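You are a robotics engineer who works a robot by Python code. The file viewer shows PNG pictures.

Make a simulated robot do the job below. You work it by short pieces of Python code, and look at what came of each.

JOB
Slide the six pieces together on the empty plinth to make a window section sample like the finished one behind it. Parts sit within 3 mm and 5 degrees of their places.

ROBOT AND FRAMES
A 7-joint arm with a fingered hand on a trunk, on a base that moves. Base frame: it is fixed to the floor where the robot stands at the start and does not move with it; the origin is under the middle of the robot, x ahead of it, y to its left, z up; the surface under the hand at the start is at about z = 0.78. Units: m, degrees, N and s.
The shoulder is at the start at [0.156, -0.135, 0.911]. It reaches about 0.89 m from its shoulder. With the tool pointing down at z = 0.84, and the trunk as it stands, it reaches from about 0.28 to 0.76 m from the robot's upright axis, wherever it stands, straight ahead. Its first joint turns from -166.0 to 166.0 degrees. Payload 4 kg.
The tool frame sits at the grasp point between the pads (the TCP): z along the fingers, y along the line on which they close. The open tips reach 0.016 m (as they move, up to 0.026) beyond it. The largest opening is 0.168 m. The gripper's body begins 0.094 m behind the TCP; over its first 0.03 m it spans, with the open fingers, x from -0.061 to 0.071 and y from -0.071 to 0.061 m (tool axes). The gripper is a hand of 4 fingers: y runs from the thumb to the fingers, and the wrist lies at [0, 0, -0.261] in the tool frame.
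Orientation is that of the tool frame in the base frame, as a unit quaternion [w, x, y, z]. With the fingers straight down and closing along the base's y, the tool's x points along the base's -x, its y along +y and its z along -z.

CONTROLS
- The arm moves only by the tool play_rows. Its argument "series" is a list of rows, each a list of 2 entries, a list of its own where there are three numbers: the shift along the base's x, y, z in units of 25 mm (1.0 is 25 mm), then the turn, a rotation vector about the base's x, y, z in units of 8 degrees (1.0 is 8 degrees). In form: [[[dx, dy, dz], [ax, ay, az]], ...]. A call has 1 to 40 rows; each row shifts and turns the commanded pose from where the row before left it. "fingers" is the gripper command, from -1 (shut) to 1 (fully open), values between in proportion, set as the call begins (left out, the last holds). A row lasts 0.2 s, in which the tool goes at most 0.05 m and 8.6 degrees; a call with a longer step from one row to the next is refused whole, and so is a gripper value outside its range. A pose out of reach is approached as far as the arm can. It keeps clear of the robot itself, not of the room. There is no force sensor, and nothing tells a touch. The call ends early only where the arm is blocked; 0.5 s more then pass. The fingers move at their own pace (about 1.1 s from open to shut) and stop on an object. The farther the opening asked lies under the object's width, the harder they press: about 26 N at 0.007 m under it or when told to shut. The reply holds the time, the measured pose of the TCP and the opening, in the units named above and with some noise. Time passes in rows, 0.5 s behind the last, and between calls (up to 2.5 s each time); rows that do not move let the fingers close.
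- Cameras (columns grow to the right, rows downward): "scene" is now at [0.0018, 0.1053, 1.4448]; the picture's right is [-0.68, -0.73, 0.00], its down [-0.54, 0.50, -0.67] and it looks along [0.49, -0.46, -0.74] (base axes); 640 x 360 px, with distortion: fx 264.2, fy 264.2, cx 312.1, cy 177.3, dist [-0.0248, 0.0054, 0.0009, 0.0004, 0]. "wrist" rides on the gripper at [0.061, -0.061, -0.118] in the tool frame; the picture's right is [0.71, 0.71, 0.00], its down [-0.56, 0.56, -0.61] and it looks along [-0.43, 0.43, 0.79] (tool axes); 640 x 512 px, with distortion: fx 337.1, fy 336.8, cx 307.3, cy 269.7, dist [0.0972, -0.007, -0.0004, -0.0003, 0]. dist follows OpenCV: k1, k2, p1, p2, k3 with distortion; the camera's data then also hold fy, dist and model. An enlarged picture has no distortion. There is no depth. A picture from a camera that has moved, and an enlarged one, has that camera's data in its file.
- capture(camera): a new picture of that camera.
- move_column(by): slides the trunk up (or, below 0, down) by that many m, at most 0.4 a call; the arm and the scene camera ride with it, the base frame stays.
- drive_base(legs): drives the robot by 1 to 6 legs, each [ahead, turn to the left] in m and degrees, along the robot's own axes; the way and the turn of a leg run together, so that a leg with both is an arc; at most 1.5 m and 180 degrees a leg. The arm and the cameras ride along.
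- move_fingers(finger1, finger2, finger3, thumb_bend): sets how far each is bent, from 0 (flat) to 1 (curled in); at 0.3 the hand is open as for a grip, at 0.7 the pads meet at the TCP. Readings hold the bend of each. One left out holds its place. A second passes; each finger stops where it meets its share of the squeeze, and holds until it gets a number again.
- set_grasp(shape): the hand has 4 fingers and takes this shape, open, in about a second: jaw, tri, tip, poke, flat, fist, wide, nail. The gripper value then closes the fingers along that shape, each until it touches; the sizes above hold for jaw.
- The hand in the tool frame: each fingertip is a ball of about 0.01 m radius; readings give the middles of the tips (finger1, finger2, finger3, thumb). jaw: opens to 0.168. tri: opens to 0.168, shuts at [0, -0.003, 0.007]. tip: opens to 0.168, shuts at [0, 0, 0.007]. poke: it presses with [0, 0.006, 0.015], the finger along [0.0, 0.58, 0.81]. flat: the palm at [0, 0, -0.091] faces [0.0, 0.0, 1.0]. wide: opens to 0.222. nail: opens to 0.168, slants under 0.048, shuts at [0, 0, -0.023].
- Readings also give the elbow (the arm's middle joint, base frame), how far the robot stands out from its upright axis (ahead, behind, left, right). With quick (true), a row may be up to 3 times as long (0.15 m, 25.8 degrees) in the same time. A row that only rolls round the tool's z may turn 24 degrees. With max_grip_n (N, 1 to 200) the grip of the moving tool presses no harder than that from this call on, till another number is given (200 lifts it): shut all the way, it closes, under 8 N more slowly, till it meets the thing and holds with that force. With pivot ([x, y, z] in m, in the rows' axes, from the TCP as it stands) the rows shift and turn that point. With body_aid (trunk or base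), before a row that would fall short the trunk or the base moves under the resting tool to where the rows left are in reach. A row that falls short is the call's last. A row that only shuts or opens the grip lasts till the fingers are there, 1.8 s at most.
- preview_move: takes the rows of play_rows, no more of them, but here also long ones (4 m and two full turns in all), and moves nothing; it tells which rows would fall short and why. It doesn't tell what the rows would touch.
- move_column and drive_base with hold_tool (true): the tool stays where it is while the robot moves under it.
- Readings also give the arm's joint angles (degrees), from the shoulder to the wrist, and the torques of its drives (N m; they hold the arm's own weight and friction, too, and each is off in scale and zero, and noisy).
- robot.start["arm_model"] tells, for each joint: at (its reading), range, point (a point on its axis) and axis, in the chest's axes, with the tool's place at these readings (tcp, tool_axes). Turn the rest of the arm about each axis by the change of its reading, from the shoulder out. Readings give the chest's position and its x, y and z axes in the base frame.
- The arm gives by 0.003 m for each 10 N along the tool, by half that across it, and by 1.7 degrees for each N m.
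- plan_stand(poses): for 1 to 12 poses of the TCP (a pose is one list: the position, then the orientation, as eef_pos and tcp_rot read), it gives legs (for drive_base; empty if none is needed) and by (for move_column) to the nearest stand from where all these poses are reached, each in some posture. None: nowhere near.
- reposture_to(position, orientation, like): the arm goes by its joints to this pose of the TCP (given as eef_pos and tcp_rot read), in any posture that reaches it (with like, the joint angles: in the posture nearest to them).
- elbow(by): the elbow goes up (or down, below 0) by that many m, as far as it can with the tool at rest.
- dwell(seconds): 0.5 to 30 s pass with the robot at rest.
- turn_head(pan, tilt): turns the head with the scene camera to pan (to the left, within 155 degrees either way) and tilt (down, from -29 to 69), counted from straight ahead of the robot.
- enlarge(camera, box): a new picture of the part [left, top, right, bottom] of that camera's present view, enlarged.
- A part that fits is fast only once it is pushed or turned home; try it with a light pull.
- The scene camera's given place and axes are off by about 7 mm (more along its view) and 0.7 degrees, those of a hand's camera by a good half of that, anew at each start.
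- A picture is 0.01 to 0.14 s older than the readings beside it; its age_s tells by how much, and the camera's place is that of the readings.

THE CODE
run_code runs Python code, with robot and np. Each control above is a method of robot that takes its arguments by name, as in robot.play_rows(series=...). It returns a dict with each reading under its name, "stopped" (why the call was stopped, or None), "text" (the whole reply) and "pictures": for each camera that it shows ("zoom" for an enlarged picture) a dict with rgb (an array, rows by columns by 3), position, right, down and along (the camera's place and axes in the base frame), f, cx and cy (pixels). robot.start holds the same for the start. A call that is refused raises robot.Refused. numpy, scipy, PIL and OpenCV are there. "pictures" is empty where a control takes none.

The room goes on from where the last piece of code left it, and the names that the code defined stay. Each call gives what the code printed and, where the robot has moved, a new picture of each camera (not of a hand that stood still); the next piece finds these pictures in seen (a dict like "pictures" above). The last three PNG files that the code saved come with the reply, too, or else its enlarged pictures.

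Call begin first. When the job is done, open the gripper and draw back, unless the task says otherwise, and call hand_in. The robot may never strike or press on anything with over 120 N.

Request:
begin()

```text
The code runs in /workdir/runs/start0.
t: 0.0
eef_pos: [0.3735, -0.1011, 1.0272]
tcp_rot: [0.0, -0.001, 1.0, 0.0]
grip_width: 0.1676
shape: jaw
bend: [0.3, 0.3, 0.3, 0.3]
fingertips: [[0.0934, -0.0005, 0.0069], [0.0, 0.0936, 0.0069], [-0.0931, -0.0003, 0.0073], [-0.0003, -0.0935, 0.0072]]
joint angles: [54.6, -63.3, -22.3, 111.4, -0.7, 90.8, -80.7]
joint torques: [-0.25, 0.03, -3.06, -6.11, 0.0, 0.09, -0.02]
elbow: [0.0898, -0.1463, 1.2474]
trunk travel left (down, up): [-0.475, 0.115]
robot x, y, heading: [-0.0006, 0.0011, 0.1]
stands out: [0.478, 0.255, 0.267, 0.267]
chest position: [0.0004, -0.0007, 0.9901]
chest axes: [[1.0, 0.0, 0.0], [0.0, 1.0, 0.0], [0.0, 0.0, 1.0]]
head pan, tilt: [-43.0, 47.7]
at 0 s; pictures: scene, wrist
```

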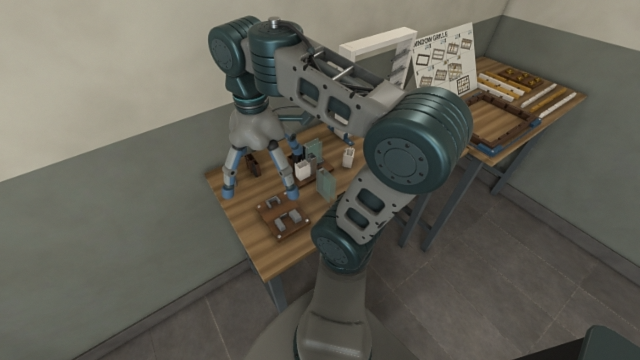

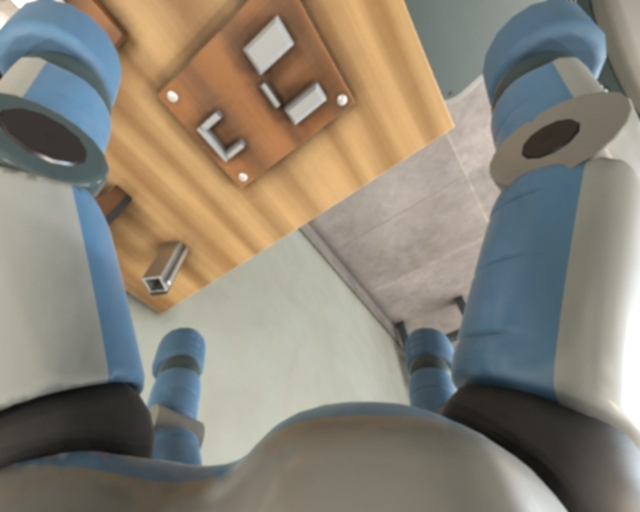

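```python
import numpy as np, cv2
from PIL import Image
print(robot.start.keys())
print(robot.start['arm_model'])
for k,p in robot.start['pictures'].items():
    print(k,{a:b for a,b in p.items() if a!='rgb'})
r=robot.enlarge(camera='scene',box=[200,100,400,260])
print(r['text'])
r=robot.enlarge(camera='scene',box=[390,10,600,170])
```

```text
dict_keys(['stopped', 'text', 't', 'eef_pos', 'tcp_rot', 'grip_width', 'shape', 'bend', 'fingertips', 'joint angles', 'joint torques', 'elbow', 'trunk travel left (down, up)', 'robot x, y, heading', 'stands out', 'chest position', 'chest axes', 'head pan, tilt', 'pictures', 'arm_model'])
{'at': [54.64, -63.29, -22.26, 111.42, -0.69, 90.85, -80.65], 'range': [[-164.0, 164.0], [-135.0, 135.0], [-84.0, 118.0], [2.0, 147.0], [-84.0, 84.0], [-115.0, 115.0], [-172.0, 172.0]], 'point': [[0.06, 0.0, -0.1597], [0.1561, -0.1354, -0.0797], [0.1561, -0.1354, 0.0001], [0.0907, -0.1453, 0.2564], [0.2993, -0.1136, 0.2955], [0.3732, -0.1014, 0.2966], [0.3732, -0.1014, 0.2266]], 'axis': [[0.0, 0.0, -1.0], [0.0, 0.0, -1.0], [-0.1504, 0.9886, 0.0], [-0.1504, 0.9886, 0.0], [0.0145, 0.0022, -0.9999], [-0.1623, 0.9867, -0.0002], [-0.0001, -0.0002, -1.0]], 'slides': [False, False, False, False, False, False, False], 'tcp': [0.3732, -0.1015, 0.0358], 'tool_axes': [[-1.0, 0.0001, 0.0001], [0.0001, 1.0, -0.0002], [-0.0001, -0.0002, -1.0]]}
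scene {'position': array([0.0018, 0.1053, 1.4448]), 'right': array([-0.6822, -0.7312,  0.    ]), 'down': array([-0.5408,  0.5046, -0.673 ]), 'along': array([ 0.4921, -0.4591, -0.7397]), 'f': 264.2, 'cx': 312.1, 'cy': 177.3, 'fy': 264.2, 'dist': array([-0.0248,  0.0054,  0.0009,  0.0004,  0.    ]), 'model': 'radial', 'age_s': 0.022}
wrist {'position': array([ 0.3114, -0.1615,  1.1454]), 'right': array([-7.076e-01,  7.066e-01, -7.000e-04]), 'down': array([0.5568, 0.5581, 0.6152]), 'along': array([ 0.435 ,  0.435 , -0.7884]), 'f': 337.1, 'cx': 307.3, 'cy': 269.7, 'fy': 336.8, 'dist': array([ 0.0972, -0.007 , -0.0004, -0.0003,  0.    ]), 'model': 'radial', 'age_s': 0.035}
2.22 times; it has an f, cx and cy of its own
at 0 s; pictures: 002_zoom.png, 003_zoom.png
```

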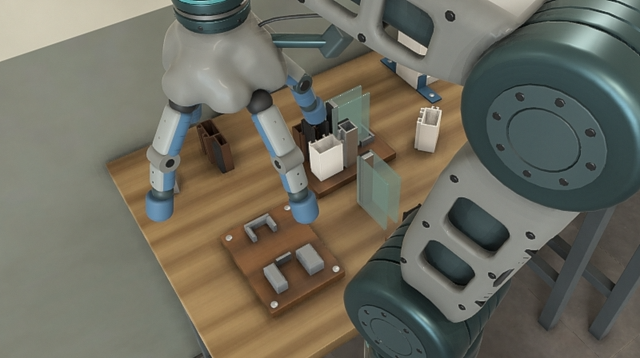

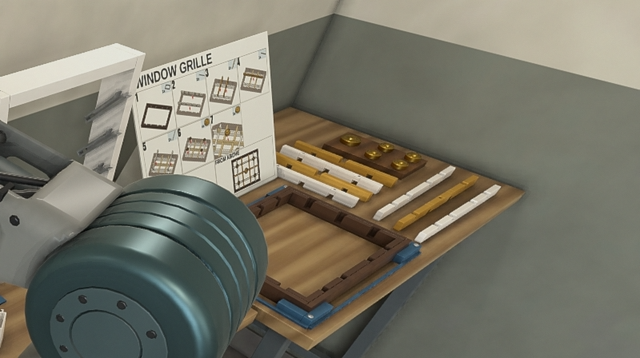

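```python
from scipy.spatial.transform import Rotation as Rot
import pickle, os
np.set_printoptions(precision=4,suppress=True)
def q2R(q): return Rot.from_quat([q[1],q[2],q[3],q[0]]).as_matrix()
def R2q(R):
    q=Rot.from_matrix(R).as_quat(); return [q[3],q[0],q[1],q[2]]
def camK(p):
    return np.array([[p['f'],0,p['cx']],[0,p.get('fy',p['f']),p['cy']],[0,0,1.]]), np.array(p.get('dist',np.zeros(5)),float)
def camR(p):
    M=np.array([p['right'],p['down'],p['along']],float).T
    U,S,Vt=np.linalg.svd(M); return U@Vt
def ray(p,u,v):
    K,d=camK(p)
    x=cv2.undistortPoints(np.array([[[u,v]]],float),K,d)[0,0]
    r=camR(p)@np.array([x[0],x[1],1.]); return r/np.linalg.norm(r)
def onz(p,u,v,z):
    r=ray(p,u,v); o=np.array(p['position']); return o+r*(z-o[2])/r[2]
def proj(p,X):
    K,d=camK(p); X=np.atleast_2d(np.array(X,float))
    Xc=(X-np.array(p['position']))@camR(p)
    return cv2.projectPoints(Xc,np.zeros(3),np.zeros(3),K,d)[0][:,0]
def tri(obs):
    A=np.zeros((3,3));b=np.zeros(3)
    for p,u,v in obs:
        r=ray(p,u,v);M=np.eye(3)-np.outer(r,r);A+=M;b+=M@np.array(p['position'])
    X=np.linalg.solve(A,b)
    return X,[np.round(proj(p,X)[0]-[u,v],1) for p,u,v in obs]
S0=robot.start['pictures']['scene'];W0=robot.start['pictures']['wrist']
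for uv in [(173,97),(243,177),(342,100),(160,313),(453,127),(158,285),(120,205)]:
    print(uv,onz(W0,*uv,0.78))
for uv in [(204,174),(265,282),(279,211),(284,237),(305,221),(326,197),(348,165),(302,178),(253,173)]:
    print(uv,onz(S0,*uv,0.78))
r=robot.enlarge(camera='scene',box=[255,130,365,240])
r=robot.enlarge(camera='wrist',box=[140,0,380,200])
```

```text
(173, 97) [ 0.4558 -0.199   0.78  ]
(243, 177) [ 0.4708 -0.1043  0.78  ]
(342, 100) [ 0.3416 -0.0839  0.78  ]
(160, 313) [ 0.7273 -0.0573  0.78  ]
(453, 127) [0.28   0.0147 0.78  ]
(158, 285) [ 0.6801 -0.0881  0.78  ]
(120, 205) [ 0.5999 -0.1816  0.78  ]
(204, 174) [ 0.7105 -0.0447  0.78  ]
(265, 282) [0.2652 0.0212 0.78  ]
(279, 211) [ 0.4114 -0.1387  0.78  ]
(284, 237) [ 0.3316 -0.0938  0.78  ]
(305, 221) [ 0.3306 -0.1728  0.78  ]
(326, 197) [ 0.3518 -0.2818  0.78  ]
(348, 165) [ 0.4003 -0.441   0.78  ]
(302, 178) [ 0.4651 -0.2801  0.78  ]
(253, 173) [ 0.5983 -0.1716  0.78  ]
at 0 s; pictures: 004_zoom.png, 005_zoom.png
```

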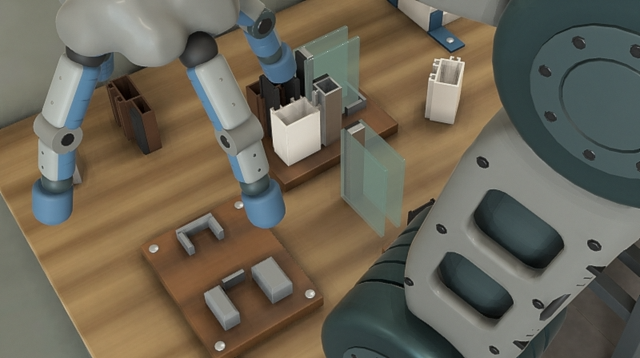

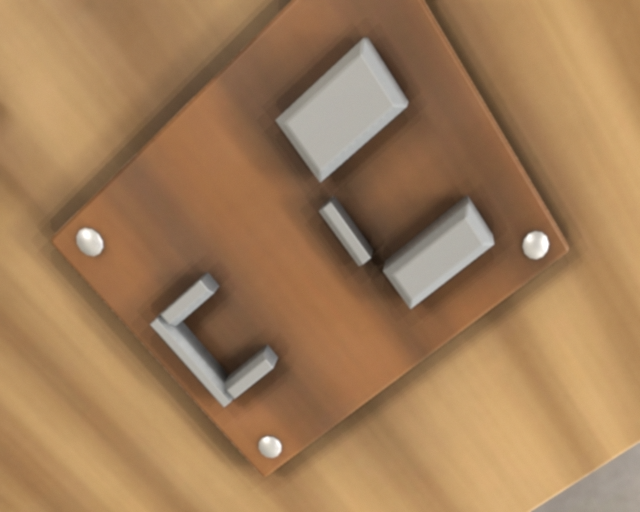

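```python
ST={'r':robot.start}
def upd(r):
    if 'eef_pos' in r: ST['r']=r
    return r
def pose():
    r=ST['r']; return np.array(r['eef_pos'],float), q2R(r['tcp_rot'])
def Rdown(yaw):  # yaw 0: x=-X,y=+Y,z=-Z
    return Rot.from_euler('z',yaw,degrees=True).as_matrix()@np.diag([-1.,1,-1])
CMD={'p':pose()[0],'R':pose()[1]}
def sync(): CMD['p'],CMD['R']=pose()
def mkrows(p0,R0,p,R,step=0.03,astep=7):
    dp=np.array(p)-p0; rv=np.degrees(Rot.from_matrix(R@R0.T).as_rotvec())
    n=int(max(1,np.ceil(np.linalg.norm(dp)/step),np.ceil(np.linalg.norm(rv)/astep)))
    return [[(dp/n/0.025).tolist(),(rv/n/8).tolist()] for _ in range(n)]
def brief(r):
    p,R=np.array(r['eef_pos']),q2R(r['tcp_rot'])
    e=np.degrees(Rot.from_matrix(R@CMD['R'].T).as_rotvec())
    print('t',r['t'],'pos',p,'err mm',np.round((p-CMD['p'])*1000,1),'rot err',np.round(e,1),'w',r['grip_width'],'stop',r['stopped'])
def go(p=None,R=None,step=0.03,astep=7,quiet=False,**kw):
    p=CMD['p'] if p is None else np.array(p,float); R=CMD['R'] if R is None else R
    rows=mkrows(CMD['p'],CMD['R'],p,R,step,astep)
    for i in range(0,len(rows),40):
        r=upd(robot.play_rows(series=rows[i:i+40],**kw))
        if r['stopped']:
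            CMD['p'],CMD['R']=p,R; brief(r); print(r['text'][:600]); sync(); return r
    CMD['p'],CMD['R']=p,R
    if not quiet: brief(r)
    return r
def prev(p,R):
    r=robot.preview_move(series=mkrows(CMD['p'],CMD['R'],p,R,0.05,8)[:40]); print(r['text']); return r
PICS={}
def cap(name,cam='wrist'):
    r=robot.capture(camera=cam); upd(r); p=r['pictures'][cam]; p=dict(p); p['tcp']=pose(); PICS[name]=p; return p
def zoom(name,box,cam='wrist'):
    r=robot.enlarge(camera=cam,box=[int(b) for b in box]); p=dict(r['pictures']['zoom']); p['tcp']=pose(); PICS[name]=p; return p
def save(p,fn): Image.fromarray(np.array(p['rgb'] if isinstance(p,dict) else p).astype(np.uint8)).save(fn)
prev([0.40,-0.22,1.12],Rdown(-45))
r=go([0.40,-0.22,1.12],Rdown(-45))
print(r['text'])
```

```text
every row is in reach
fingertips at the last pose, as now bent (base frame): [[0.334, -0.154, 1.113], [0.465, -0.155, 1.113], [0.465, -0.286, 1.113], [0.334, -0.286, 1.113]]
t 1.9 pos [ 0.3997 -0.2223  1.1197] err mm [-0.3 -2.3 -0.3] rot err [-0.1  0.  -0. ] w 0.1676 stop None
t: 1.9
eef_pos: [0.3997, -0.2223, 1.1197]
tcp_rot: [0.0, 0.383, 0.924, -0.001]
grip_width: 0.1676
shape: jaw
bend: [0.3, 0.3, 0.3, 0.3]
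fingertips: [[0.0934, -0.0005, 0.0069], [0.0, 0.0936, 0.0069], [-0.0931, -0.0003, 0.0073], [-0.0003, -0.0935, 0.0072]]
joint angles: [57.8, -39.8, -6.6, 78.1, -0.4, 108.6, -62.6]
joint torques: [-0.28, 0.55, -5.7, -5.53, 0.12, 0.02, -0.12]
elbow: [0.153, -0.1442, 1.2564]
joints allow a turn about the tool's z of: [260.0, -110.0]
trunk travel left (down, up): [-0.475, 0.115]
robot x, y, heading: [-0.0006, 0.0011, 0.1]
stands out: [0.482, 0.255, 0.267, 0.304]
chest position: [0.0004, -0.0007, 0.9901]
chest axes: [[1.0, 0.0, 0.0], [0.0, 1.0, 0.0], [0.0, 0.0, 1.0]]
head pan, tilt: [-43.0, 47.7]
at 2 s; pictures: scene, wrist
```

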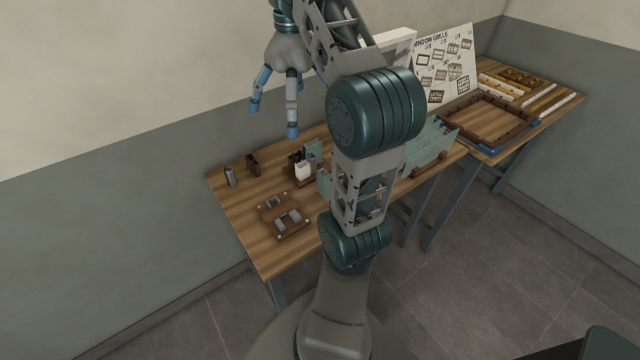

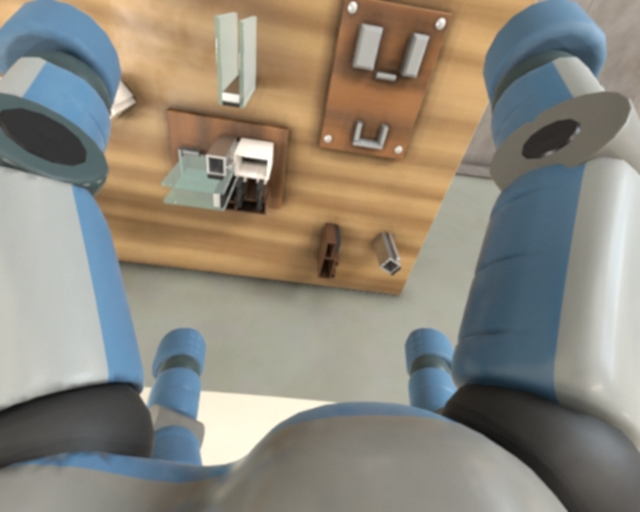

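```python
w1=cap('w1'); s1=cap('s1','scene')
zoom('z1',[150,90,310,230]); zoom('z2',[290,190,430,300]); zoom('z3',[215,130,355,250],'scene')
```

```text
at 2 s; pictures: 011_zoom.png, 012_zoom.png, 013_zoom.png
```

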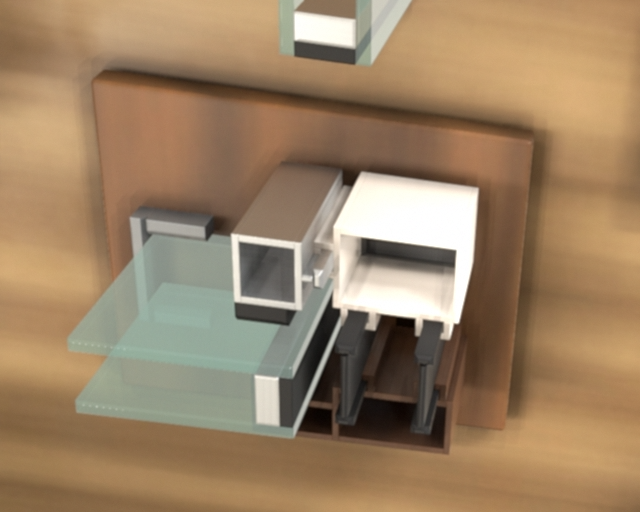

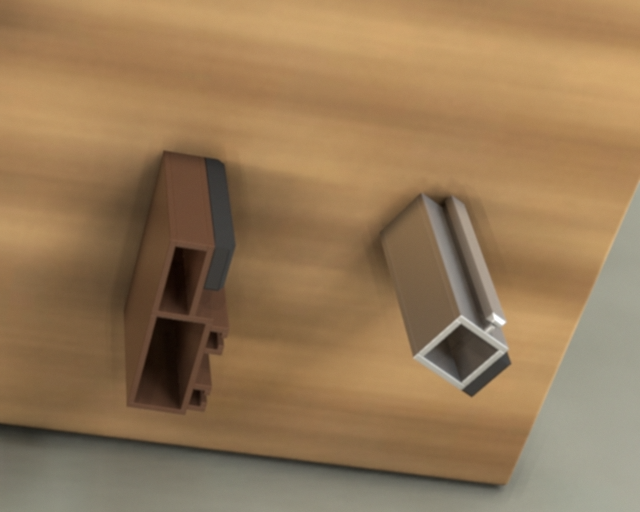

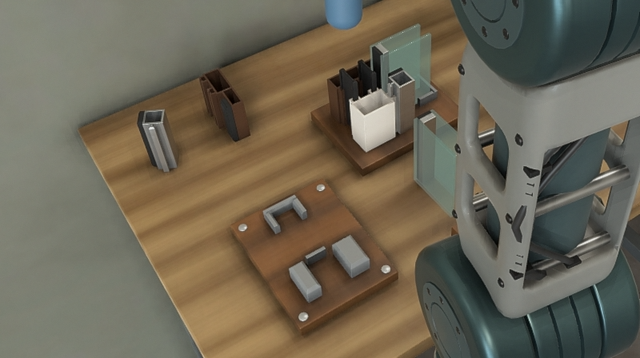

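```python
p0,R0=np.array(robot.start['eef_pos']),q2R(robot.start['tcp_rot'])
Rct=R0.T@camR(W0); tct=R0.T@(np.array(W0['position'])-p0)
print(Rct,tct)
p1,R1=w1['tcp']; print(R1.T@camR(w1), R1.T@(np.array(w1['position'])-p1))
def campose(cpos,yaw,tilt):
    # tool as Rdown(yaw-45): camera looks toward heading yaw; tilt = camera angle from straight down (38 = tool vertical)
    R=Rdown(yaw-45); rgt=R@Rct[:,0]
    along=R@Rct[:,2]; cur=np.degrees(np.arccos(-along[2]))
    ax=np.cross(along,[0,0,-1.]); ax/=np.linalg.norm(ax)
    R=Rot.from_rotvec(ax*np.radians(cur-tilt)).as_matrix()@R
    return np.array(cpos)-R@tct,R
for cp,yaw,tilt in [([0.38,-0.38,1.2],-20,0),([0.38,-0.38,1.2],-20,10)]:
    p,R=campose(cp,yaw,tilt); print(p,R[:,2]); prev(p,R)
```

```text
[[ 0.7062 -0.5579 -0.4359]
 [ 0.708   0.557   0.4341]
 [ 0.0006 -0.6152  0.7884]] [ 0.0622 -0.0603 -0.1182]
[[ 0.7067 -0.5588 -0.434 ]
 [ 0.7075  0.5583  0.4332]
 [ 0.0002 -0.6132  0.7899]] [ 0.0622 -0.0602 -0.1177]
[ 0.3754 -0.3796  1.0535] [-0.5776  0.2116 -0.7884]
would fall short: row 2, 3, 4, 5, 6 (row 2: joint 6 at its end (1 is at the shoulder); short by 0.005 m and 1.0 degrees; no clear posture reaches the last pose from here; it does with the tool turned by [-10.0, -28.0, 0.0] degrees about the base axes; with body_aid the robot looks for a place from which the rows are in reach)
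fingertips at the last pose, as now bent (base frame): [[0.345, -0.299, 1.088], [0.442, -0.335, 1.007], [0.397, -0.458, 1.007], [0.3, -0.423, 1.088]]
[ 0.3994 -0.3884  1.055 ] [-0.4403  0.1613 -0.8832]
would fall short: row 3, 4, 5 (row 3: joint 6 at its end (1 is at the shoulder); short by 0.02 m and 4.0 degrees; the last pose is in reach with the trunk moved by 0.1 m; with body_aid the robot looks for a place from which the rows are in reach)
fingertips at the last pose, as now bent (base frame): [[0.364, -0.306, 1.079], [0.473, -0.346, 1.018], [0.428, -0.47, 1.018], [0.319, -0.43, 1.079]]
at 2 s; pictures: scene, wrist
```

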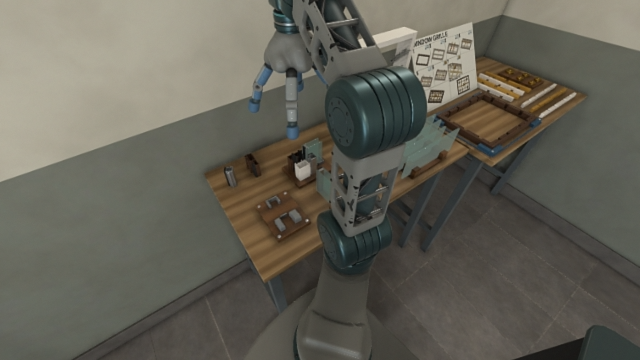

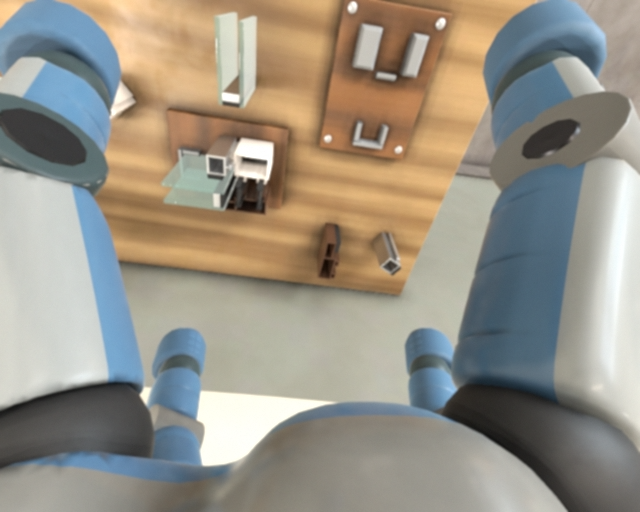

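```python
p,R=campose([0.27,-0.36,1.22],-10,37); print(p); prev(p,R)
r=go(p,R); w2=cap('w2')
```

```text
[ 0.3531 -0.376   1.1004]
every row is in reach
fingertips at the last pose, as now bent (base frame): [[0.3, -0.3, 1.094], [0.429, -0.323, 1.092], [0.406, -0.453, 1.092], [0.277, -0.43, 1.094]]
t 3.6 pos [ 0.352  -0.3766  1.1001] err mm [-1.1 -0.6 -0.3] rot err [ 0.1  0.1 -0. ] w 0.1676 stop None
at 4 s; pictures: scene, wrist
```

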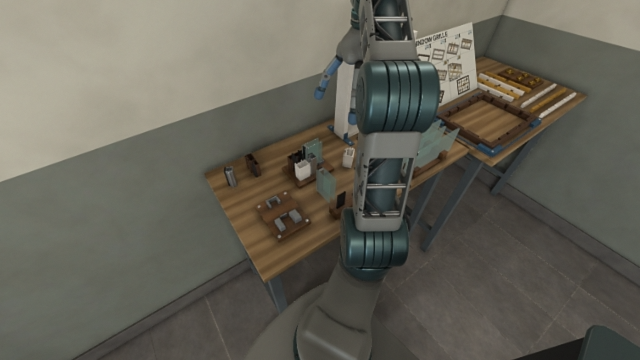

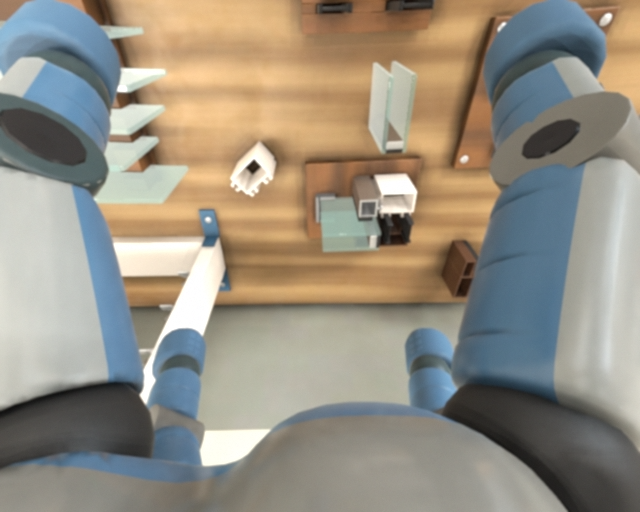

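```python
zoom('z4',[290,0,450,100]); zoom('z5',[200,125,310,215]); zoom('z6',[295,150,435,262])
for uv in [(335,10),(410,5),(255,165),(390,100),(360,200),(208,220),(226,280),(160,80)]: print(uv,onz(w2,*uv,0.78))
```

```text
(335, 10) [ 0.278  -0.3332  0.78  ]
(410, 5) [ 0.2882 -0.2598  0.78  ]
(255, 165) [ 0.413  -0.4544  0.78  ]
(390, 100) [ 0.3676 -0.2794  0.78  ]
(360, 200) [ 0.486  -0.3223  0.78  ]
(208, 220) [ 0.48   -0.5432  0.78  ]
(226, 280) [ 0.5919 -0.5529  0.78  ]
(160, 80) [ 0.3057 -0.5325  0.78  ]
at 4 s; pictures: 021_zoom.png, 022_zoom.png, 023_zoom.png
```

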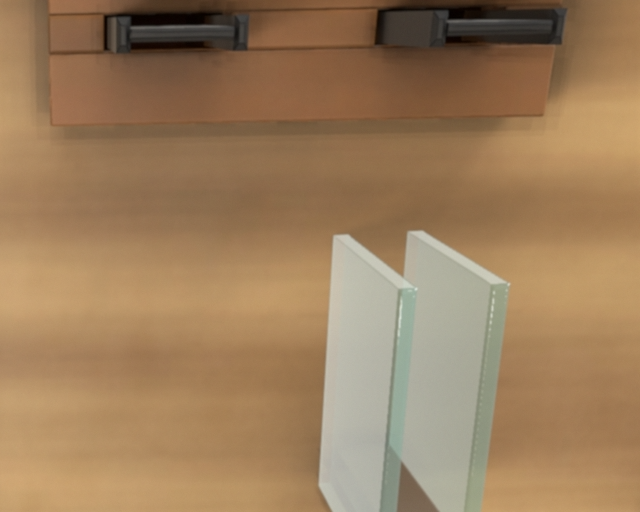

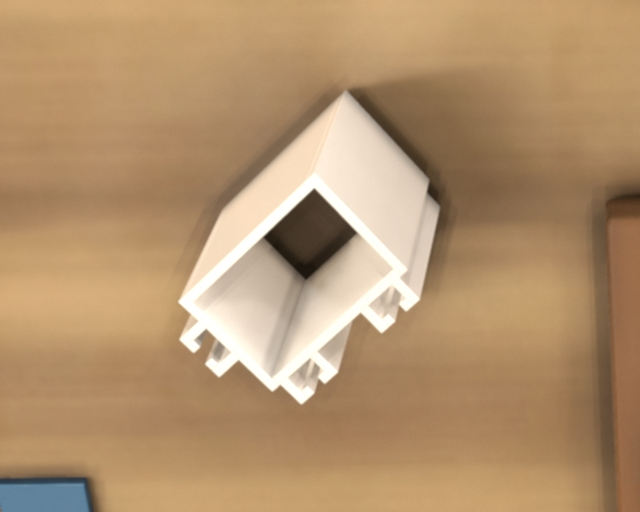

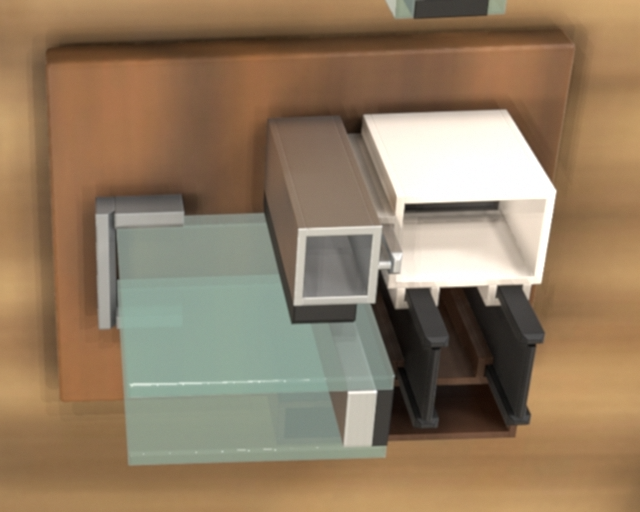

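```python
print({k:v for k,v in PICS['z6'].items() if k not in('rgb',)})
print({k:v for k,v in PICS['w2'].items() if k not in('rgb',)})
def viewpose(T,yaw,dist,lean=0,v=170,u=307):
    # lean>0: camera turned toward straight down
    R=Rdown(yaw-45); along=R@Rct[:,2]
    ax=np.cross(along,[0,0,-1.]); ax/=np.linalg.norm(ax)
    R=Rot.from_rotvec(ax*np.radians(lean)).as_matrix()@R
    d=np.array([(u-307.3)/337,(v-269.7)/337,1]); d/=np.linalg.norm(d)
    c=np.array(T)-dist*(R@Rct@d)
    return c-R@tct,R
TIPS=np.array([[0.094,0,0.007],[0,0.094,0.007],[-0.094,0,0.007],[0,-0.094,0.007]])
def lowtip(p,R): return (p+TIPS@R.T)[:,2].min()-0.01
PL=np.array([0.40,-0.14,0.79])
for yaw,lean in [(0,0),(0,15),(60,0),(120,0),(120,15),(170,15),(-60,0),(-90,15),(-130,0)]:
    p,R=viewpose(PL,yaw,0.33,lean); print(yaw,lean,p,round(lowtip(p,R),3))
print(ST['r']['text'])
```

```text
{'position': array([ 0.2682, -0.3607,  1.2204]), 'right': array([0.1709, 0.9853, 0.0022]), 'down': array([ 0.7877, -0.1379,  0.6003]), 'along': array([ 0.5918, -0.1009, -0.7997]), 'f': 1558.7, 'cx': 56.9, 'cy': 547.1, 'age_s': 0.022, 'tcp': (array([ 0.352 , -0.3766,  1.1001]), array([[-0.5731,  0.8193, -0.0178],
       [ 0.8194,  0.5732,  0.0048],
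       [ 0.0141, -0.0119, -0.9998]]))}
{'position': array([ 0.2682, -0.3607,  1.2204]), 'right': array([0.1709, 0.9853, 0.0022]), 'down': array([ 0.7877, -0.1379,  0.6003]), 'along': array([ 0.5918, -0.1009, -0.7997]), 'f': 337.1, 'cx': 307.3, 'cy': 269.7, 'fy': 336.8, 'dist': array([ 0.0972, -0.007 , -0.0004, -0.0003,  0.    ]), 'model': 'radial', 'age_s': 0.022, 'tcp': (array([ 0.352 , -0.3766,  1.1001]), array([[-0.5731,  0.8193, -0.0178],
       [ 0.8194,  0.5732,  0.0048],
       [ 0.0141, -0.0119, -0.9998]]))}
0 0 [ 0.3658 -0.1407  0.9789] 0.962
0 15 [ 0.4158 -0.1408  0.9813] 0.947
60 0 [ 0.3835 -0.17    0.9789] 0.962
120 0 [ 0.4178 -0.1693  0.9789] 0.962
120 15 [ 0.3928 -0.1259  0.9813] 0.947
170 15 [ 0.3846 -0.1364  0.9813] 0.947
-60 0 [ 0.3822 -0.1107  0.9789] 0.962
-90 15 [ 0.3992 -0.1558  0.9813] 0.947
-130 0 [ 0.4214 -0.1133  0.9789] 0.962
t: 3.6
eef_pos: [0.352, -0.3766, 1.1001]
tcp_rot: [-0.009, 0.462, 0.887, -0.002]
grip_width: 0.1676
shape: jaw
bend: [0.3, 0.3, 0.3, 0.3]
fingertips: [[0.0934, -0.0005, 0.0069], [0.0, 0.0936, 0.0069], [-0.0931, -0.0003, 0.0073], [-0.0003, -0.0935, 0.0072]]
joint angles: [70.4, -27.4, 5.7, 68.5, -1.6, 106.7, -76.6]
joint torques: [-0.39, 0.22, -8.84, -5.41, -0.01, -0.01, -0.01]
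elbow: [0.1621, -0.1963, 1.2507]
joints allow a turn about the tool's z of: [270.0, -100.0]
trunk travel left (down, up): [-0.475, 0.115]
robot x, y, heading: [-0.0006, 0.0011, 0.1]
stands out: [0.443, 0.255, 0.267, 0.468]
chest position: [0.0005, -0.0005, 0.9901]
chest axes: [[1.0, 0.0, -0.0001], [0.0, 1.0, -0.0002], [0.0001, 0.0002, 1.0]]
head pan, tilt: [-43.0, 47.7]
at 4 s; pictures: none, as the robot has not moved
```

```python
def settle(s=0.6): return upd(robot.dwell(seconds=s))
def zbox(p,pts,m=6):
    uv=proj(p,pts); a=uv.min(0)-m; b=uv.max(0)+m
    c=(a+b)/2; w=max(b[0]-a[0],(b[1]-a[1])*1.25,107); h=w/1.25
    c[0]=np.clip(c[0],w/2,640-w/2); c[1]=np.clip(c[1],h/2,512-h/2)
    return [round(c[0]-w/2),round(c[1]-h/2),round(c[0]+w/2),round(c[1]+h/2)]
screws=np.array([onz(w1,*uv,0.797) for uv in [(352,8),(440,23),(399,150),(327,139)]]); print(screws)
def look(name,T,yaw,dist,lean=0,pts=None,v=170,u=307):
    p,R=viewpose(T,yaw,dist,lean,v,u)
    assert lowtip(p,R)>0.915,lowtip(p,R)
    r=go(p,R,step=0.04,astep=8,quiet=True); r=settle(); brief(r)
    w=cap(name)
    if pts is not None: zoom(name+'z',zbox(w,pts))
    return w
go([0.37,-0.2,1.05],Rdown(-45))
for i,(yaw,lean) in enumerate([(0,0),(0,15),(60,0),(120,0),(100,15)]):
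    look('c%d'%i,PL,yaw,0.33,lean,screws)
```

```text
[[ 0.3237 -0.1768  0.797 ]
 [ 0.3371 -0.0866  0.797 ]
 [ 0.461  -0.1046  0.797 ]
 [ 0.4466 -0.1969  0.797 ]]
t 5.5 pos [ 0.3718 -0.2028  1.0504] err mm [ 1.8 -2.8  0.4] rot err [ 0.1 -0.  -0. ] w 0.1676 stop None
t 7.1 pos [ 0.3651 -0.1436  0.9777] err mm [-0.7 -2.9 -1.2] rot err [-0.  -0.1 -0. ] w 0.1676 stop None
t 8.9 pos [ 0.4144 -0.1444  0.9809] err mm [-1.4 -3.6 -0.4] rot err [-0.  -0.2 -0.2] w 0.1676 stop None
t 11.5 pos [ 0.385  -0.1711  0.9775] err mm [ 1.5 -1.1 -1.4] rot err [ 0.1  0.1 -0.1] w 0.1676 stop None
t 14.1 pos [ 0.4168 -0.1702  0.9778] err mm [-1.  -0.9 -1.1] rot err [ 0.   0.2 -0.3] w 0.1676 stop None
t 15.9 pos [ 0.4008 -0.126   0.9817] err mm [ 2.7 -1.7  0.4] rot err [-0.2 -0.  -0.1] w 0.1676 stop None
at 16 s; pictures: scene, wrist, 036_zoom.png, 040_zoom.png, 044_zoom.png
```

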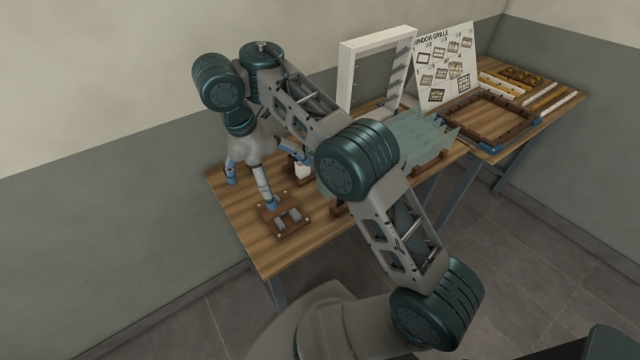

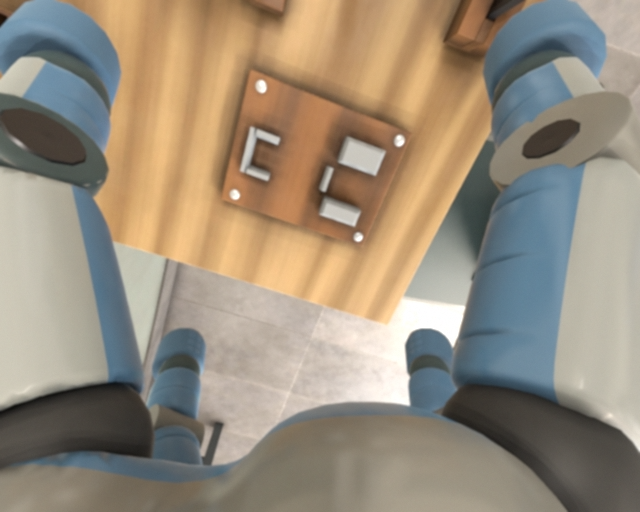

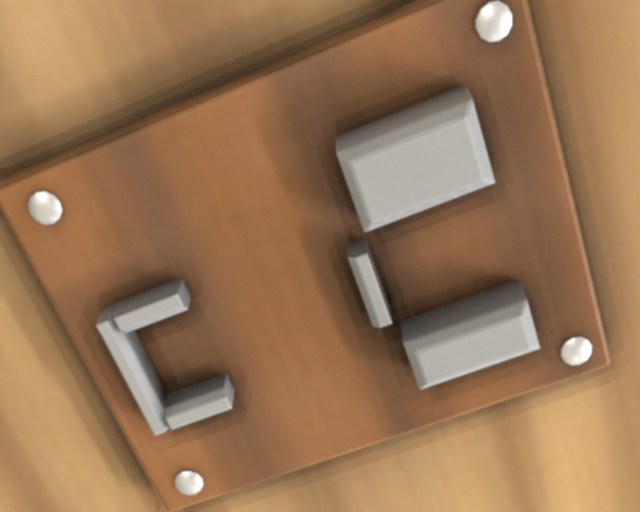

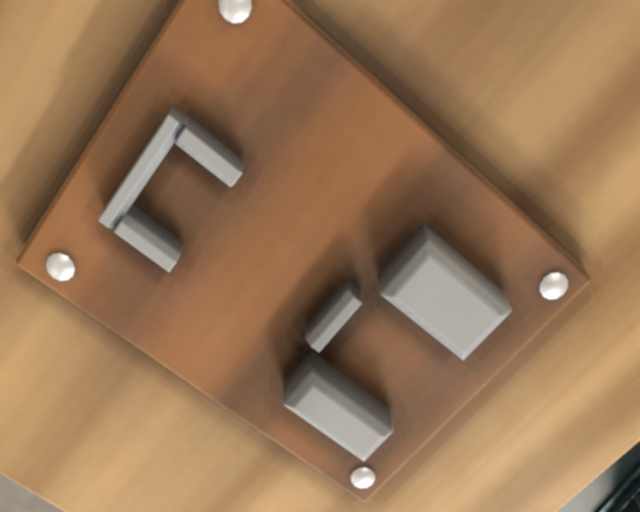

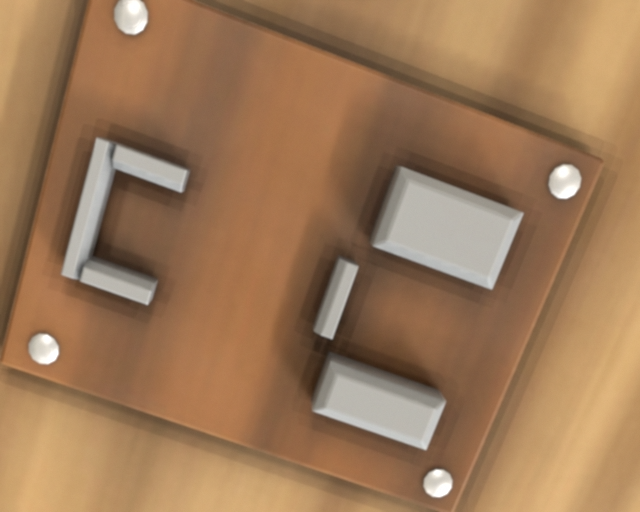

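```python
def look(name,T,yaw,dist,lean=0,pts=None,v=170,u=307,m=12):
    p,R=viewpose(T,yaw,dist,lean,v,u)
    assert lowtip(p,R)>0.915,lowtip(p,R)
    r=go(p,R,step=0.04,astep=8,quiet=True); r=settle(); brief(r)
    w=cap(name)
    if pts is not None: zoom(name+'z',zbox(w,pts,m))
    return w
for i,(yaw,lean,d) in enumerate([(20,-10,0.36),(-60,0,0.33),(-90,15,0.33),(-130,0,0.36),(-175,15,0.33)]):
    look('c%d'%(i+5),PL,yaw,d,lean,screws)
print(ST['r']['text'])
```

```text
t 18.6 pos [ 0.3619 -0.1459  0.9872] err mm [38.9 22.8 -8.4] rot err [-11.9   7.   39.2] w 0.1676 stop None
t 21.9 pos [ 0.4194 -0.0876  0.9728] err mm [37.2 23.1 -6.1] rot err [ 8.1  6.9 40.2] w 0.1676 stop None
t 23.8 pos [ 0.4302 -0.1145  0.9727] err mm [31.  41.3 -8.6] rot err [ 5.3 -7.1 50.9] w 0.1676 stop None
t 26.1 pos [ 0.4607 -0.0663  0.9975] err mm [32.1 38.6 -9.3] rot err [ 8.3  1.1 51.3] w 0.1676 stop None
t 28.4 pos [ 0.4153 -0.1019  0.971 ] err mm [ 31.1  38.6 -10.3] rot err [-6.9 -6.  50.8] w 0.1676 stop None
t: 28.4
eef_pos: [0.4153, -0.1019, 0.971]
tcp_rot: [-0.063, 0.981, 0.104, 0.15]
grip_width: 0.1676
shape: jaw
bend: [0.3, 0.3, 0.3, 0.3]
fingertips: [[0.0934, -0.0005, 0.0069], [0.0, 0.0936, 0.0069], [-0.0931, -0.0003, 0.0073], [-0.0003, -0.0935, 0.0072]]
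joint angles: [40.7, -11.9, -34.1, 133.7, -39.4, 64.9, 87.2]
joint torques: [-0.25, 0.01, -0.27, -6.31, -0.19, -0.42, -0.02]
elbow: [0.0836, -0.0517, 1.229]
trunk travel left (down, up): [-0.475, 0.115]
robot x, y, heading: [-0.0006, 0.0011, 0.1]
stands out: [0.521, 0.255, 0.267, 0.267]
chest position: [-0.0003, 0.0004, 0.9909]
chest axes: [[1.0, 0.0, 0.0], [0.0, 1.0, 0.0], [0.0, 0.0, 1.0]]
head pan, tilt: [-43.0, 47.7]
at 28 s; pictures: scene, wrist, 057_zoom.png, 061_zoom.png, 065_zoom.png
```

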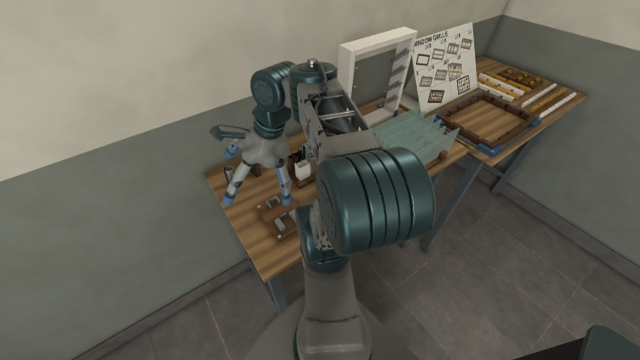

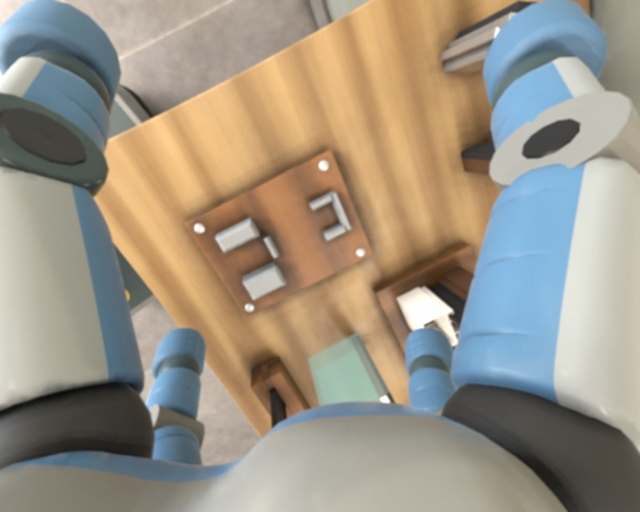

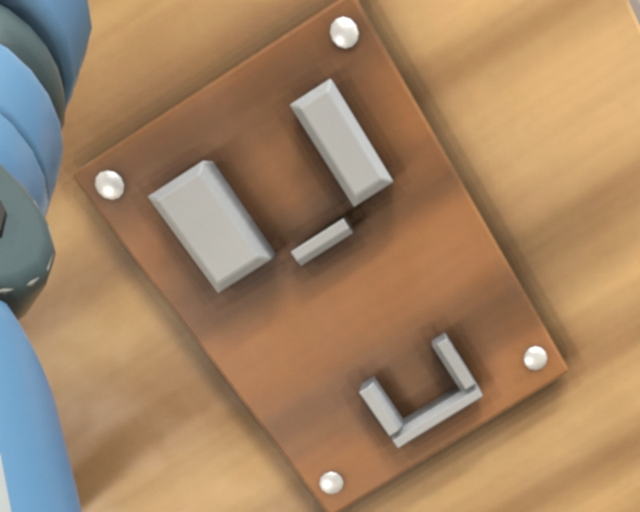

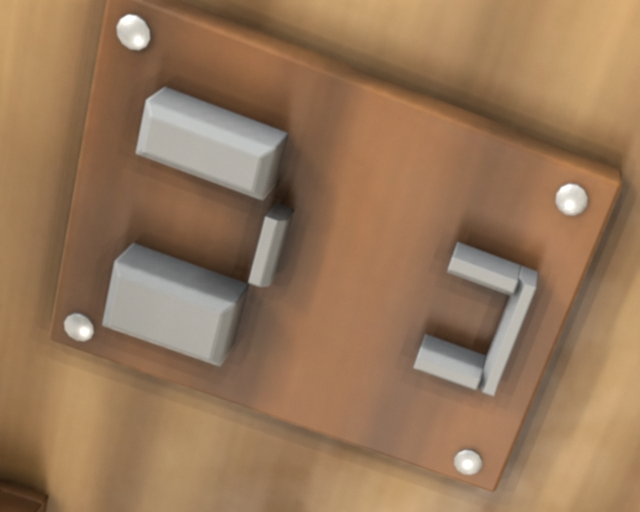

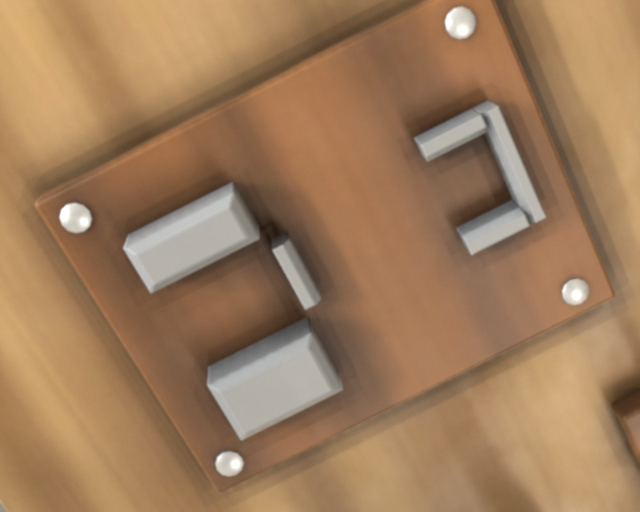

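```python
sync()
def go(p=None,R=None,step=0.03,astep=7,quiet=False,tol=0.008,**kw):
    p=CMD['p'] if p is None else np.array(p,float); R=CMD['R'] if R is None else R
    rows=mkrows(CMD['p'],CMD['R'],p,R,step,astep)
    for i in range(0,len(rows),40):
        r=upd(robot.play_rows(series=rows[i:i+40],**kw))
        first=r['text'].split('\n')[0]
        if r['stopped'] or not first.startswith('t:'): print('!!',r['stopped'],r['text'][:300])
        if r['stopped']: break
    CMD['p'],CMD['R']=p,R
    pm,Rm=pose()
    if r['stopped'] or np.linalg.norm(pm-p)>tol or np.degrees(Rot.from_matrix(Rm@R.T).magnitude())>3:
        brief(r); print(r['text']); sync(); raise RuntimeError('move fell short')
    if not quiet: brief(r)
    return r
for i in range(6):
    r=settle(0.5); c=robot.capture(camera='wrist'); w=c['pictures']['wrist']
    print(r['eef_pos'],r['tcp_rot'],r['chest position'],r['robot x, y, heading'],r['joint angles'],w['position'],w['along'])
```

```text
[0.4153, -0.1018, 0.971] [-0.063, 0.981, 0.104, 0.149] [-0.0003, 0.0004, 0.9909] [-0.0006, 0.0011, 0.1] [40.7, -11.9, -34.1, 133.7, -39.4, 64.9, 87.2] [ 0.4264 -0.0477  1.1086] [-0.0871 -0.3816 -0.9202]
[0.4153, -0.1018, 0.971] [-0.063, 0.981, 0.104, 0.149] [-0.0003, 0.0004, 0.9909] [-0.0006, 0.0011, 0.1] [40.7, -11.9, -34.1, 133.7, -39.4, 64.9, 87.2] [ 0.4264 -0.0477  1.1086] [-0.0871 -0.3816 -0.9202]
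[0.4153, -0.1018, 0.971] [-0.063, 0.981, 0.104, 0.149] [-0.0003, 0.0004, 0.9909] [-0.0006, 0.0011, 0.1] [40.7, -11.9, -34.1, 133.7, -39.4, 64.9, 87.2] [ 0.4264 -0.0477  1.1086] [-0.0871 -0.3816 -0.9202]
[0.4153, -0.1018, 0.971] [-0.063, 0.981, 0.104, 0.149] [-0.0003, 0.0004, 0.9909] [-0.0006, 0.0011, 0.1] [40.7, -11.9, -34.1, 133.7, -39.4, 64.9, 87.2] [ 0.4264 -0.0477  1.1086] [-0.0871 -0.3816 -0.9202]
[0.4153, -0.1018, 0.971] [-0.063, 0.981, 0.104, 0.149] [-0.0003, 0.0004, 0.9909] [-0.0006, 0.0011, 0.1] [40.7, -11.9, -34.1, 133.7, -39.4, 64.9, 87.2] [ 0.4264 -0.0477  1.1086] [-0.0872 -0.3816 -0.9202]
[0.4153, -0.1018, 0.971] [-0.063, 0.981, 0.104, 0.149] [-0.0003, 0.0004, 0.9909] [-0.0006, 0.0011, 0.1] [40.7, -11.9, -34.1, 133.7, -39.4, 64.9, 87.2] [ 0.4264 -0.0477  1.1086] [-0.0871 -0.3816 -0.9202]
at 31 s; pictures: scene, wrist
```

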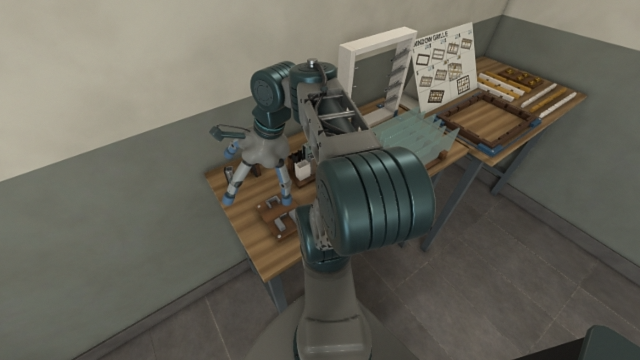

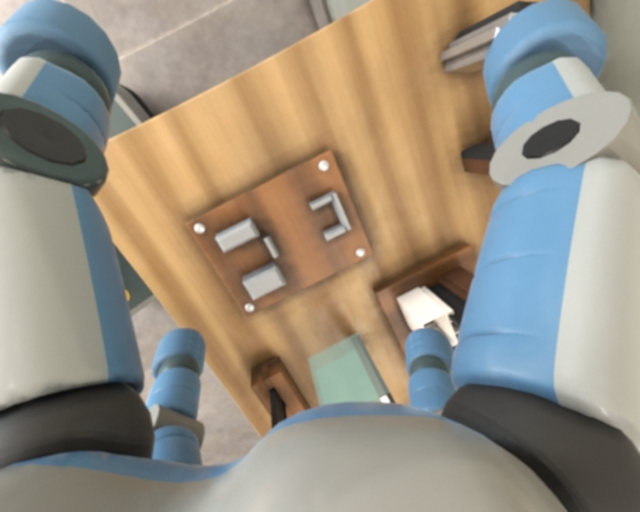

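```python
from scipy.optimize import least_squares
from scipy import ndimage as ndi
def blob(p,uv,rad=45):
    im=p['rgb'].astype(float); 
    sat=(im.max(2)-im.min(2))/(im.max(2)+1e-6)
    m=(im[...,2]>120)&(sat<0.25)
    lab,n=ndi.label(m); best=None
    for i in range(1,n+1):
        ys,xs=np.nonzero(lab==i)
        if not 200<len(xs)<2500: continue
        d=np.hypot(xs.mean()-uv[0],ys.mean()-uv[1])
        if d<rad and xs.min()>0 and ys.min()>0 and xs.max()<im.shape[1]-1 and ys.max()<im.shape[0]-1 and (best is None or d<best[0]):
            mm=ndi.binary_fill_holes(lab==i); ys,xs=np.nonzero(mm)
            best=(d,xs.mean(),ys.mean(),len(xs))
    return best
OBS=[]
for i in range(10):
    p=PICS['c%dz'%i]; uv=proj(p,screws)
    for j in range(4):
        b=blob(p,uv[j],60)
        if b: OBS.append((i,j,b[1],b[2]))
        print(i,j,np.round(uv[j]),None if b is None else np.round(b,1))
def corr(p,x):
    q=dict(p); Rc=camR(p); R2=Rc@Rot.from_rotvec(x[3:6]).as_matrix()
    q['position']=np.array(p['position'])+Rc@x[:3]; q['right'],q['down'],q['along']=R2.T; return q
def res(x):
    out=[]
    for i,j,u,v in OBS:
        p=corr(PICS['c%dz'%i],x[:6]); out+=list((proj(p,x[6+3*j:9+3*j])[0]-[u,v])/p['f']*330)
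    return np.array(out)
s=least_squares(res,np.r_[np.zeros(6),screws.ravel()],x_scale=0.001)
print(s.x[:3]*1000,np.degrees(s.x[3:6])); print(s.x[6:].reshape(4,3)); print(np.round(s.fun.reshape(-1,2),2).tolist(), s.fun.std())
```

```text
0 0 [161.  24.] [   6.   161.1   30.3 1098. ]
0 1 [507.  81.] [ 10.2 508.8  91.5 998. ]
0 2 [408. 486.] [  6.6 405.3 492.1 490. ]
0 3 [131. 449.] [  5.7 132.2 454.5 519. ]
1 0 [180.  23.] [  2.  180.2  21.4 934. ]
1 1 [495.  76.] [  3.1 498.1  77.2 878. ]
1 2 [415. 487.] [  2.2 413.2 487.6 553. ]
1 3 [139. 447.] [  1.8 140.7 446.8 572. ]
2 0 [506.  25.] None
2 1 [588. 350.] [ 11.4 576.4 350.6 722. ]
2 2 [200. 486.] [ 11.8 189.  482.3 550. ]
2 3 [ 55. 208.] [ 10.2  45.2 207.3 878. ]
3 0 [567. 299.] [ 18.9 553.4 285.8 624. ]
3 1 [378. 488.] [ 18.9 362.6 477.9 442. ]
3 2 [ 76. 284.] [ 23.8  60.2 266.8 639. ]
3 3 [255.  22.] None
4 0 [577. 191.] [ 16.2 564.6 181.3 896. ]
4 1 [454. 488.] [ 16.7 437.8 483.1 672. ]
4 2 [ 60. 360.] [ 20.1  43.6 348.8 743. ]
4 3 [150.  25.] None
5 0 [476.  42.] [  13.8  462.6   39.2 1017. ]
5 1 [566. 350.] [ 13.  552.7 351.6 655. ]
5 2 [211. 468.] [ 13.3 197.7 465.8 476. ]
5 3 [ 76. 205.] [ 12.7  63.3 205.1 707. ]
6 0 [128.  99.] [  6.  132.4 102.2 814. ]
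6 1 [423.  30.] [ 10.2 431.3  36.4 856. ]
6 2 [514. 427.] [  5.6 516.  432.4 483. ]
6 3 [262. 476.] [  6.7 267.8 480.2 455. ]
7 0 [102. 183.] [  6.8 109.1 184.3 679. ]
7 1 [334.  28.] [ 10.7 343.9  31.7 719. ]
7 2 [531. 353.] [  5.6 534.9 357.4 441. ]
7 3 [324. 481.] [  6.7 330.9 482.1 420. ]
8 0 [ 75. 335.] [  8.6  78.2 327.  612. ]
8 1 [125.  45.] [ 15.  132.7  31.7 923. ]
8 2 [564. 205.] [  9.5 570.8 198.8 798. ]
8 3 [461. 470.] [ 10.3 467.3 461.8 554. ]
9 0 [226. 473.] [ 10.  228.7 463.3 560. ]
9 1 [ 71. 234.] [ 17.5  74.8 217.4 776. ]
9 2 [451.  35.] [ 15.1 459.4  22.4 787. ]
9 3 [568. 304.] [ 13.7 574.7 291.3 572. ]
[-2.2318 -0.2111  0.7058] [-0.4331  0.3803  0.5719]
[[ 0.3267 -0.1757  0.7966]
 [ 0.3416 -0.0848  0.7973]
 [ 0.4649 -0.1053  0.7972]
 [ 0.4493 -0.196   0.7981]]
[[0.18, -1.04], [0.31, -0.97], [-0.37, -1.38], [-0.27, -0.92], [-0.08, 1.48], [-0.08, 1.5], [-0.38, 0.87], [-0.31, 0.89], [-0.67, 0.26], [-0.68, 0.25], [-0.35, 0.66], [0.56, 0.51], [0.53, 0.58], [0.51, 1.24], [-0.36, 0.13], [-0.08, -0.23], [0.14, 0.06], [0.6, 0.6], [0.09, 0.11], [0.1, -0.12], [0.4, 0.27], [-0.92, -0.32], [-0.27, -0.45], [-0.51, -0.44], [-0.91, -0.35], [-0.79, -0.24], [-0.34, -1.16], [0.04, -0.57], [-0.29, -0.35], [0.73, 0.47], [0.59, 0.75], [0.96, 0.77], [0.16, 0.39], [0.96, -1.17], [0.57, -0.34], [0.54, -0.75], [-0.01, -0.82]] 0.6379624002029498
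at 31 s; pictures: none, as the robot has not moved
```

```python
HE=s.x[:6].copy(); SCR=s.x[6:].reshape(4,3).copy()
def C(name): 
    return corr(PICS[name],HE)
for uv,z in [((360,200),0.88)]: print(onz(C('w2'),*uv,z))
print(tri([(C('z1'),233,235),(C('z6'),299,228)]), tri([(C('z1'),70,340),(C('z6'),131,383)]),tri([(C('z1'),335,221),(C('z6'),395,197)]),tri([(C('z1'),451,453),(C('z6'),515,437)]))
print(tri([(C('z1'),434,432),(C('z6'),530,422)]),tri([(C('z1'),533,138),(C('z6'),575,43)]))
go([0.40,-0.14,1.02],Rdown(-120),astep=8)
go([0.42,-0.2,1.02],Rdown(-55),astep=8)
print(ST['r']['text'])
```

```text
[ 0.4403 -0.3305  0.88  ]
(array([ 0.4459, -0.3291,  0.8679]), [array([-0.8,  3.1]), array([ 0.8, -3.7])]) (array([ 0.4679, -0.3753,  0.891 ]), [array([-1. ,  3.5]), array([ 0.8, -4.2])]) (array([ 0.4487, -0.3024,  0.8518]), [array([-2. ,  6.7]), array([ 2. , -8.2])]) (array([ 0.527 , -0.273 ,  0.8542]), [array([-1.5,  4.6]), array([ 1.3, -5.7])])
(array([ 0.5066, -0.2748,  0.8772]), [array([-1.6,  4.7]), array([ 1.4, -5.9])]) (array([ 0.4393, -0.2434,  0.7986]), [array([-1.2,  4. ]), array([ 1.4, -4.9])])
t 33.5 pos [ 0.4    -0.1386  1.0184] err mm [ 0.   1.4 -1.6] rot err [ 0.2  0.1 -0.2] w 0.1676 stop None
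t 35.7 pos [ 0.4207 -0.1985  1.0215] err mm [0.7 1.5 1.5] rot err [ 0.  0. -0.] w 0.1676 stop None
t: 35.7
eef_pos: [0.4207, -0.1985, 1.0215]
tcp_rot: [0.0, 0.462, 0.887, 0.0]
grip_width: 0.1676
shape: jaw
bend: [0.3, 0.3, 0.3, 0.3]
fingertips: [[0.0934, -0.0005, 0.0069], [0.0, 0.0936, 0.0069], [-0.0931, -0.0003, 0.0073], [-0.0003, -0.0935, 0.0072]]
joint angles: [37.6, -14.1, -16.0, 107.6, -1.7, 88.5, -56.9]
joint torques: [-0.51, -0.54, -4.42, -6.04, 0.03, -0.02, -0.05]
elbow: [0.1562, -0.0882, 1.2534]
joints allow a turn about the tool's z of: [320.0, -120.0]
trunk travel left (down, up): [-0.475, 0.115]
robot x, y, heading: [-0.0006, 0.0011, 0.1]
stands out: [0.512, 0.255, 0.267, 0.29]
chest position: [-0.001, -0.0003, 0.991]
chest axes: [[1.0, 0.0, 0.0001], [0.0, 1.0, -0.0001], [-0.0001, 0.0001, 1.0]]
head pan, tilt: [-43.0, 47.7]
at 36 s; pictures: scene, wrist
```

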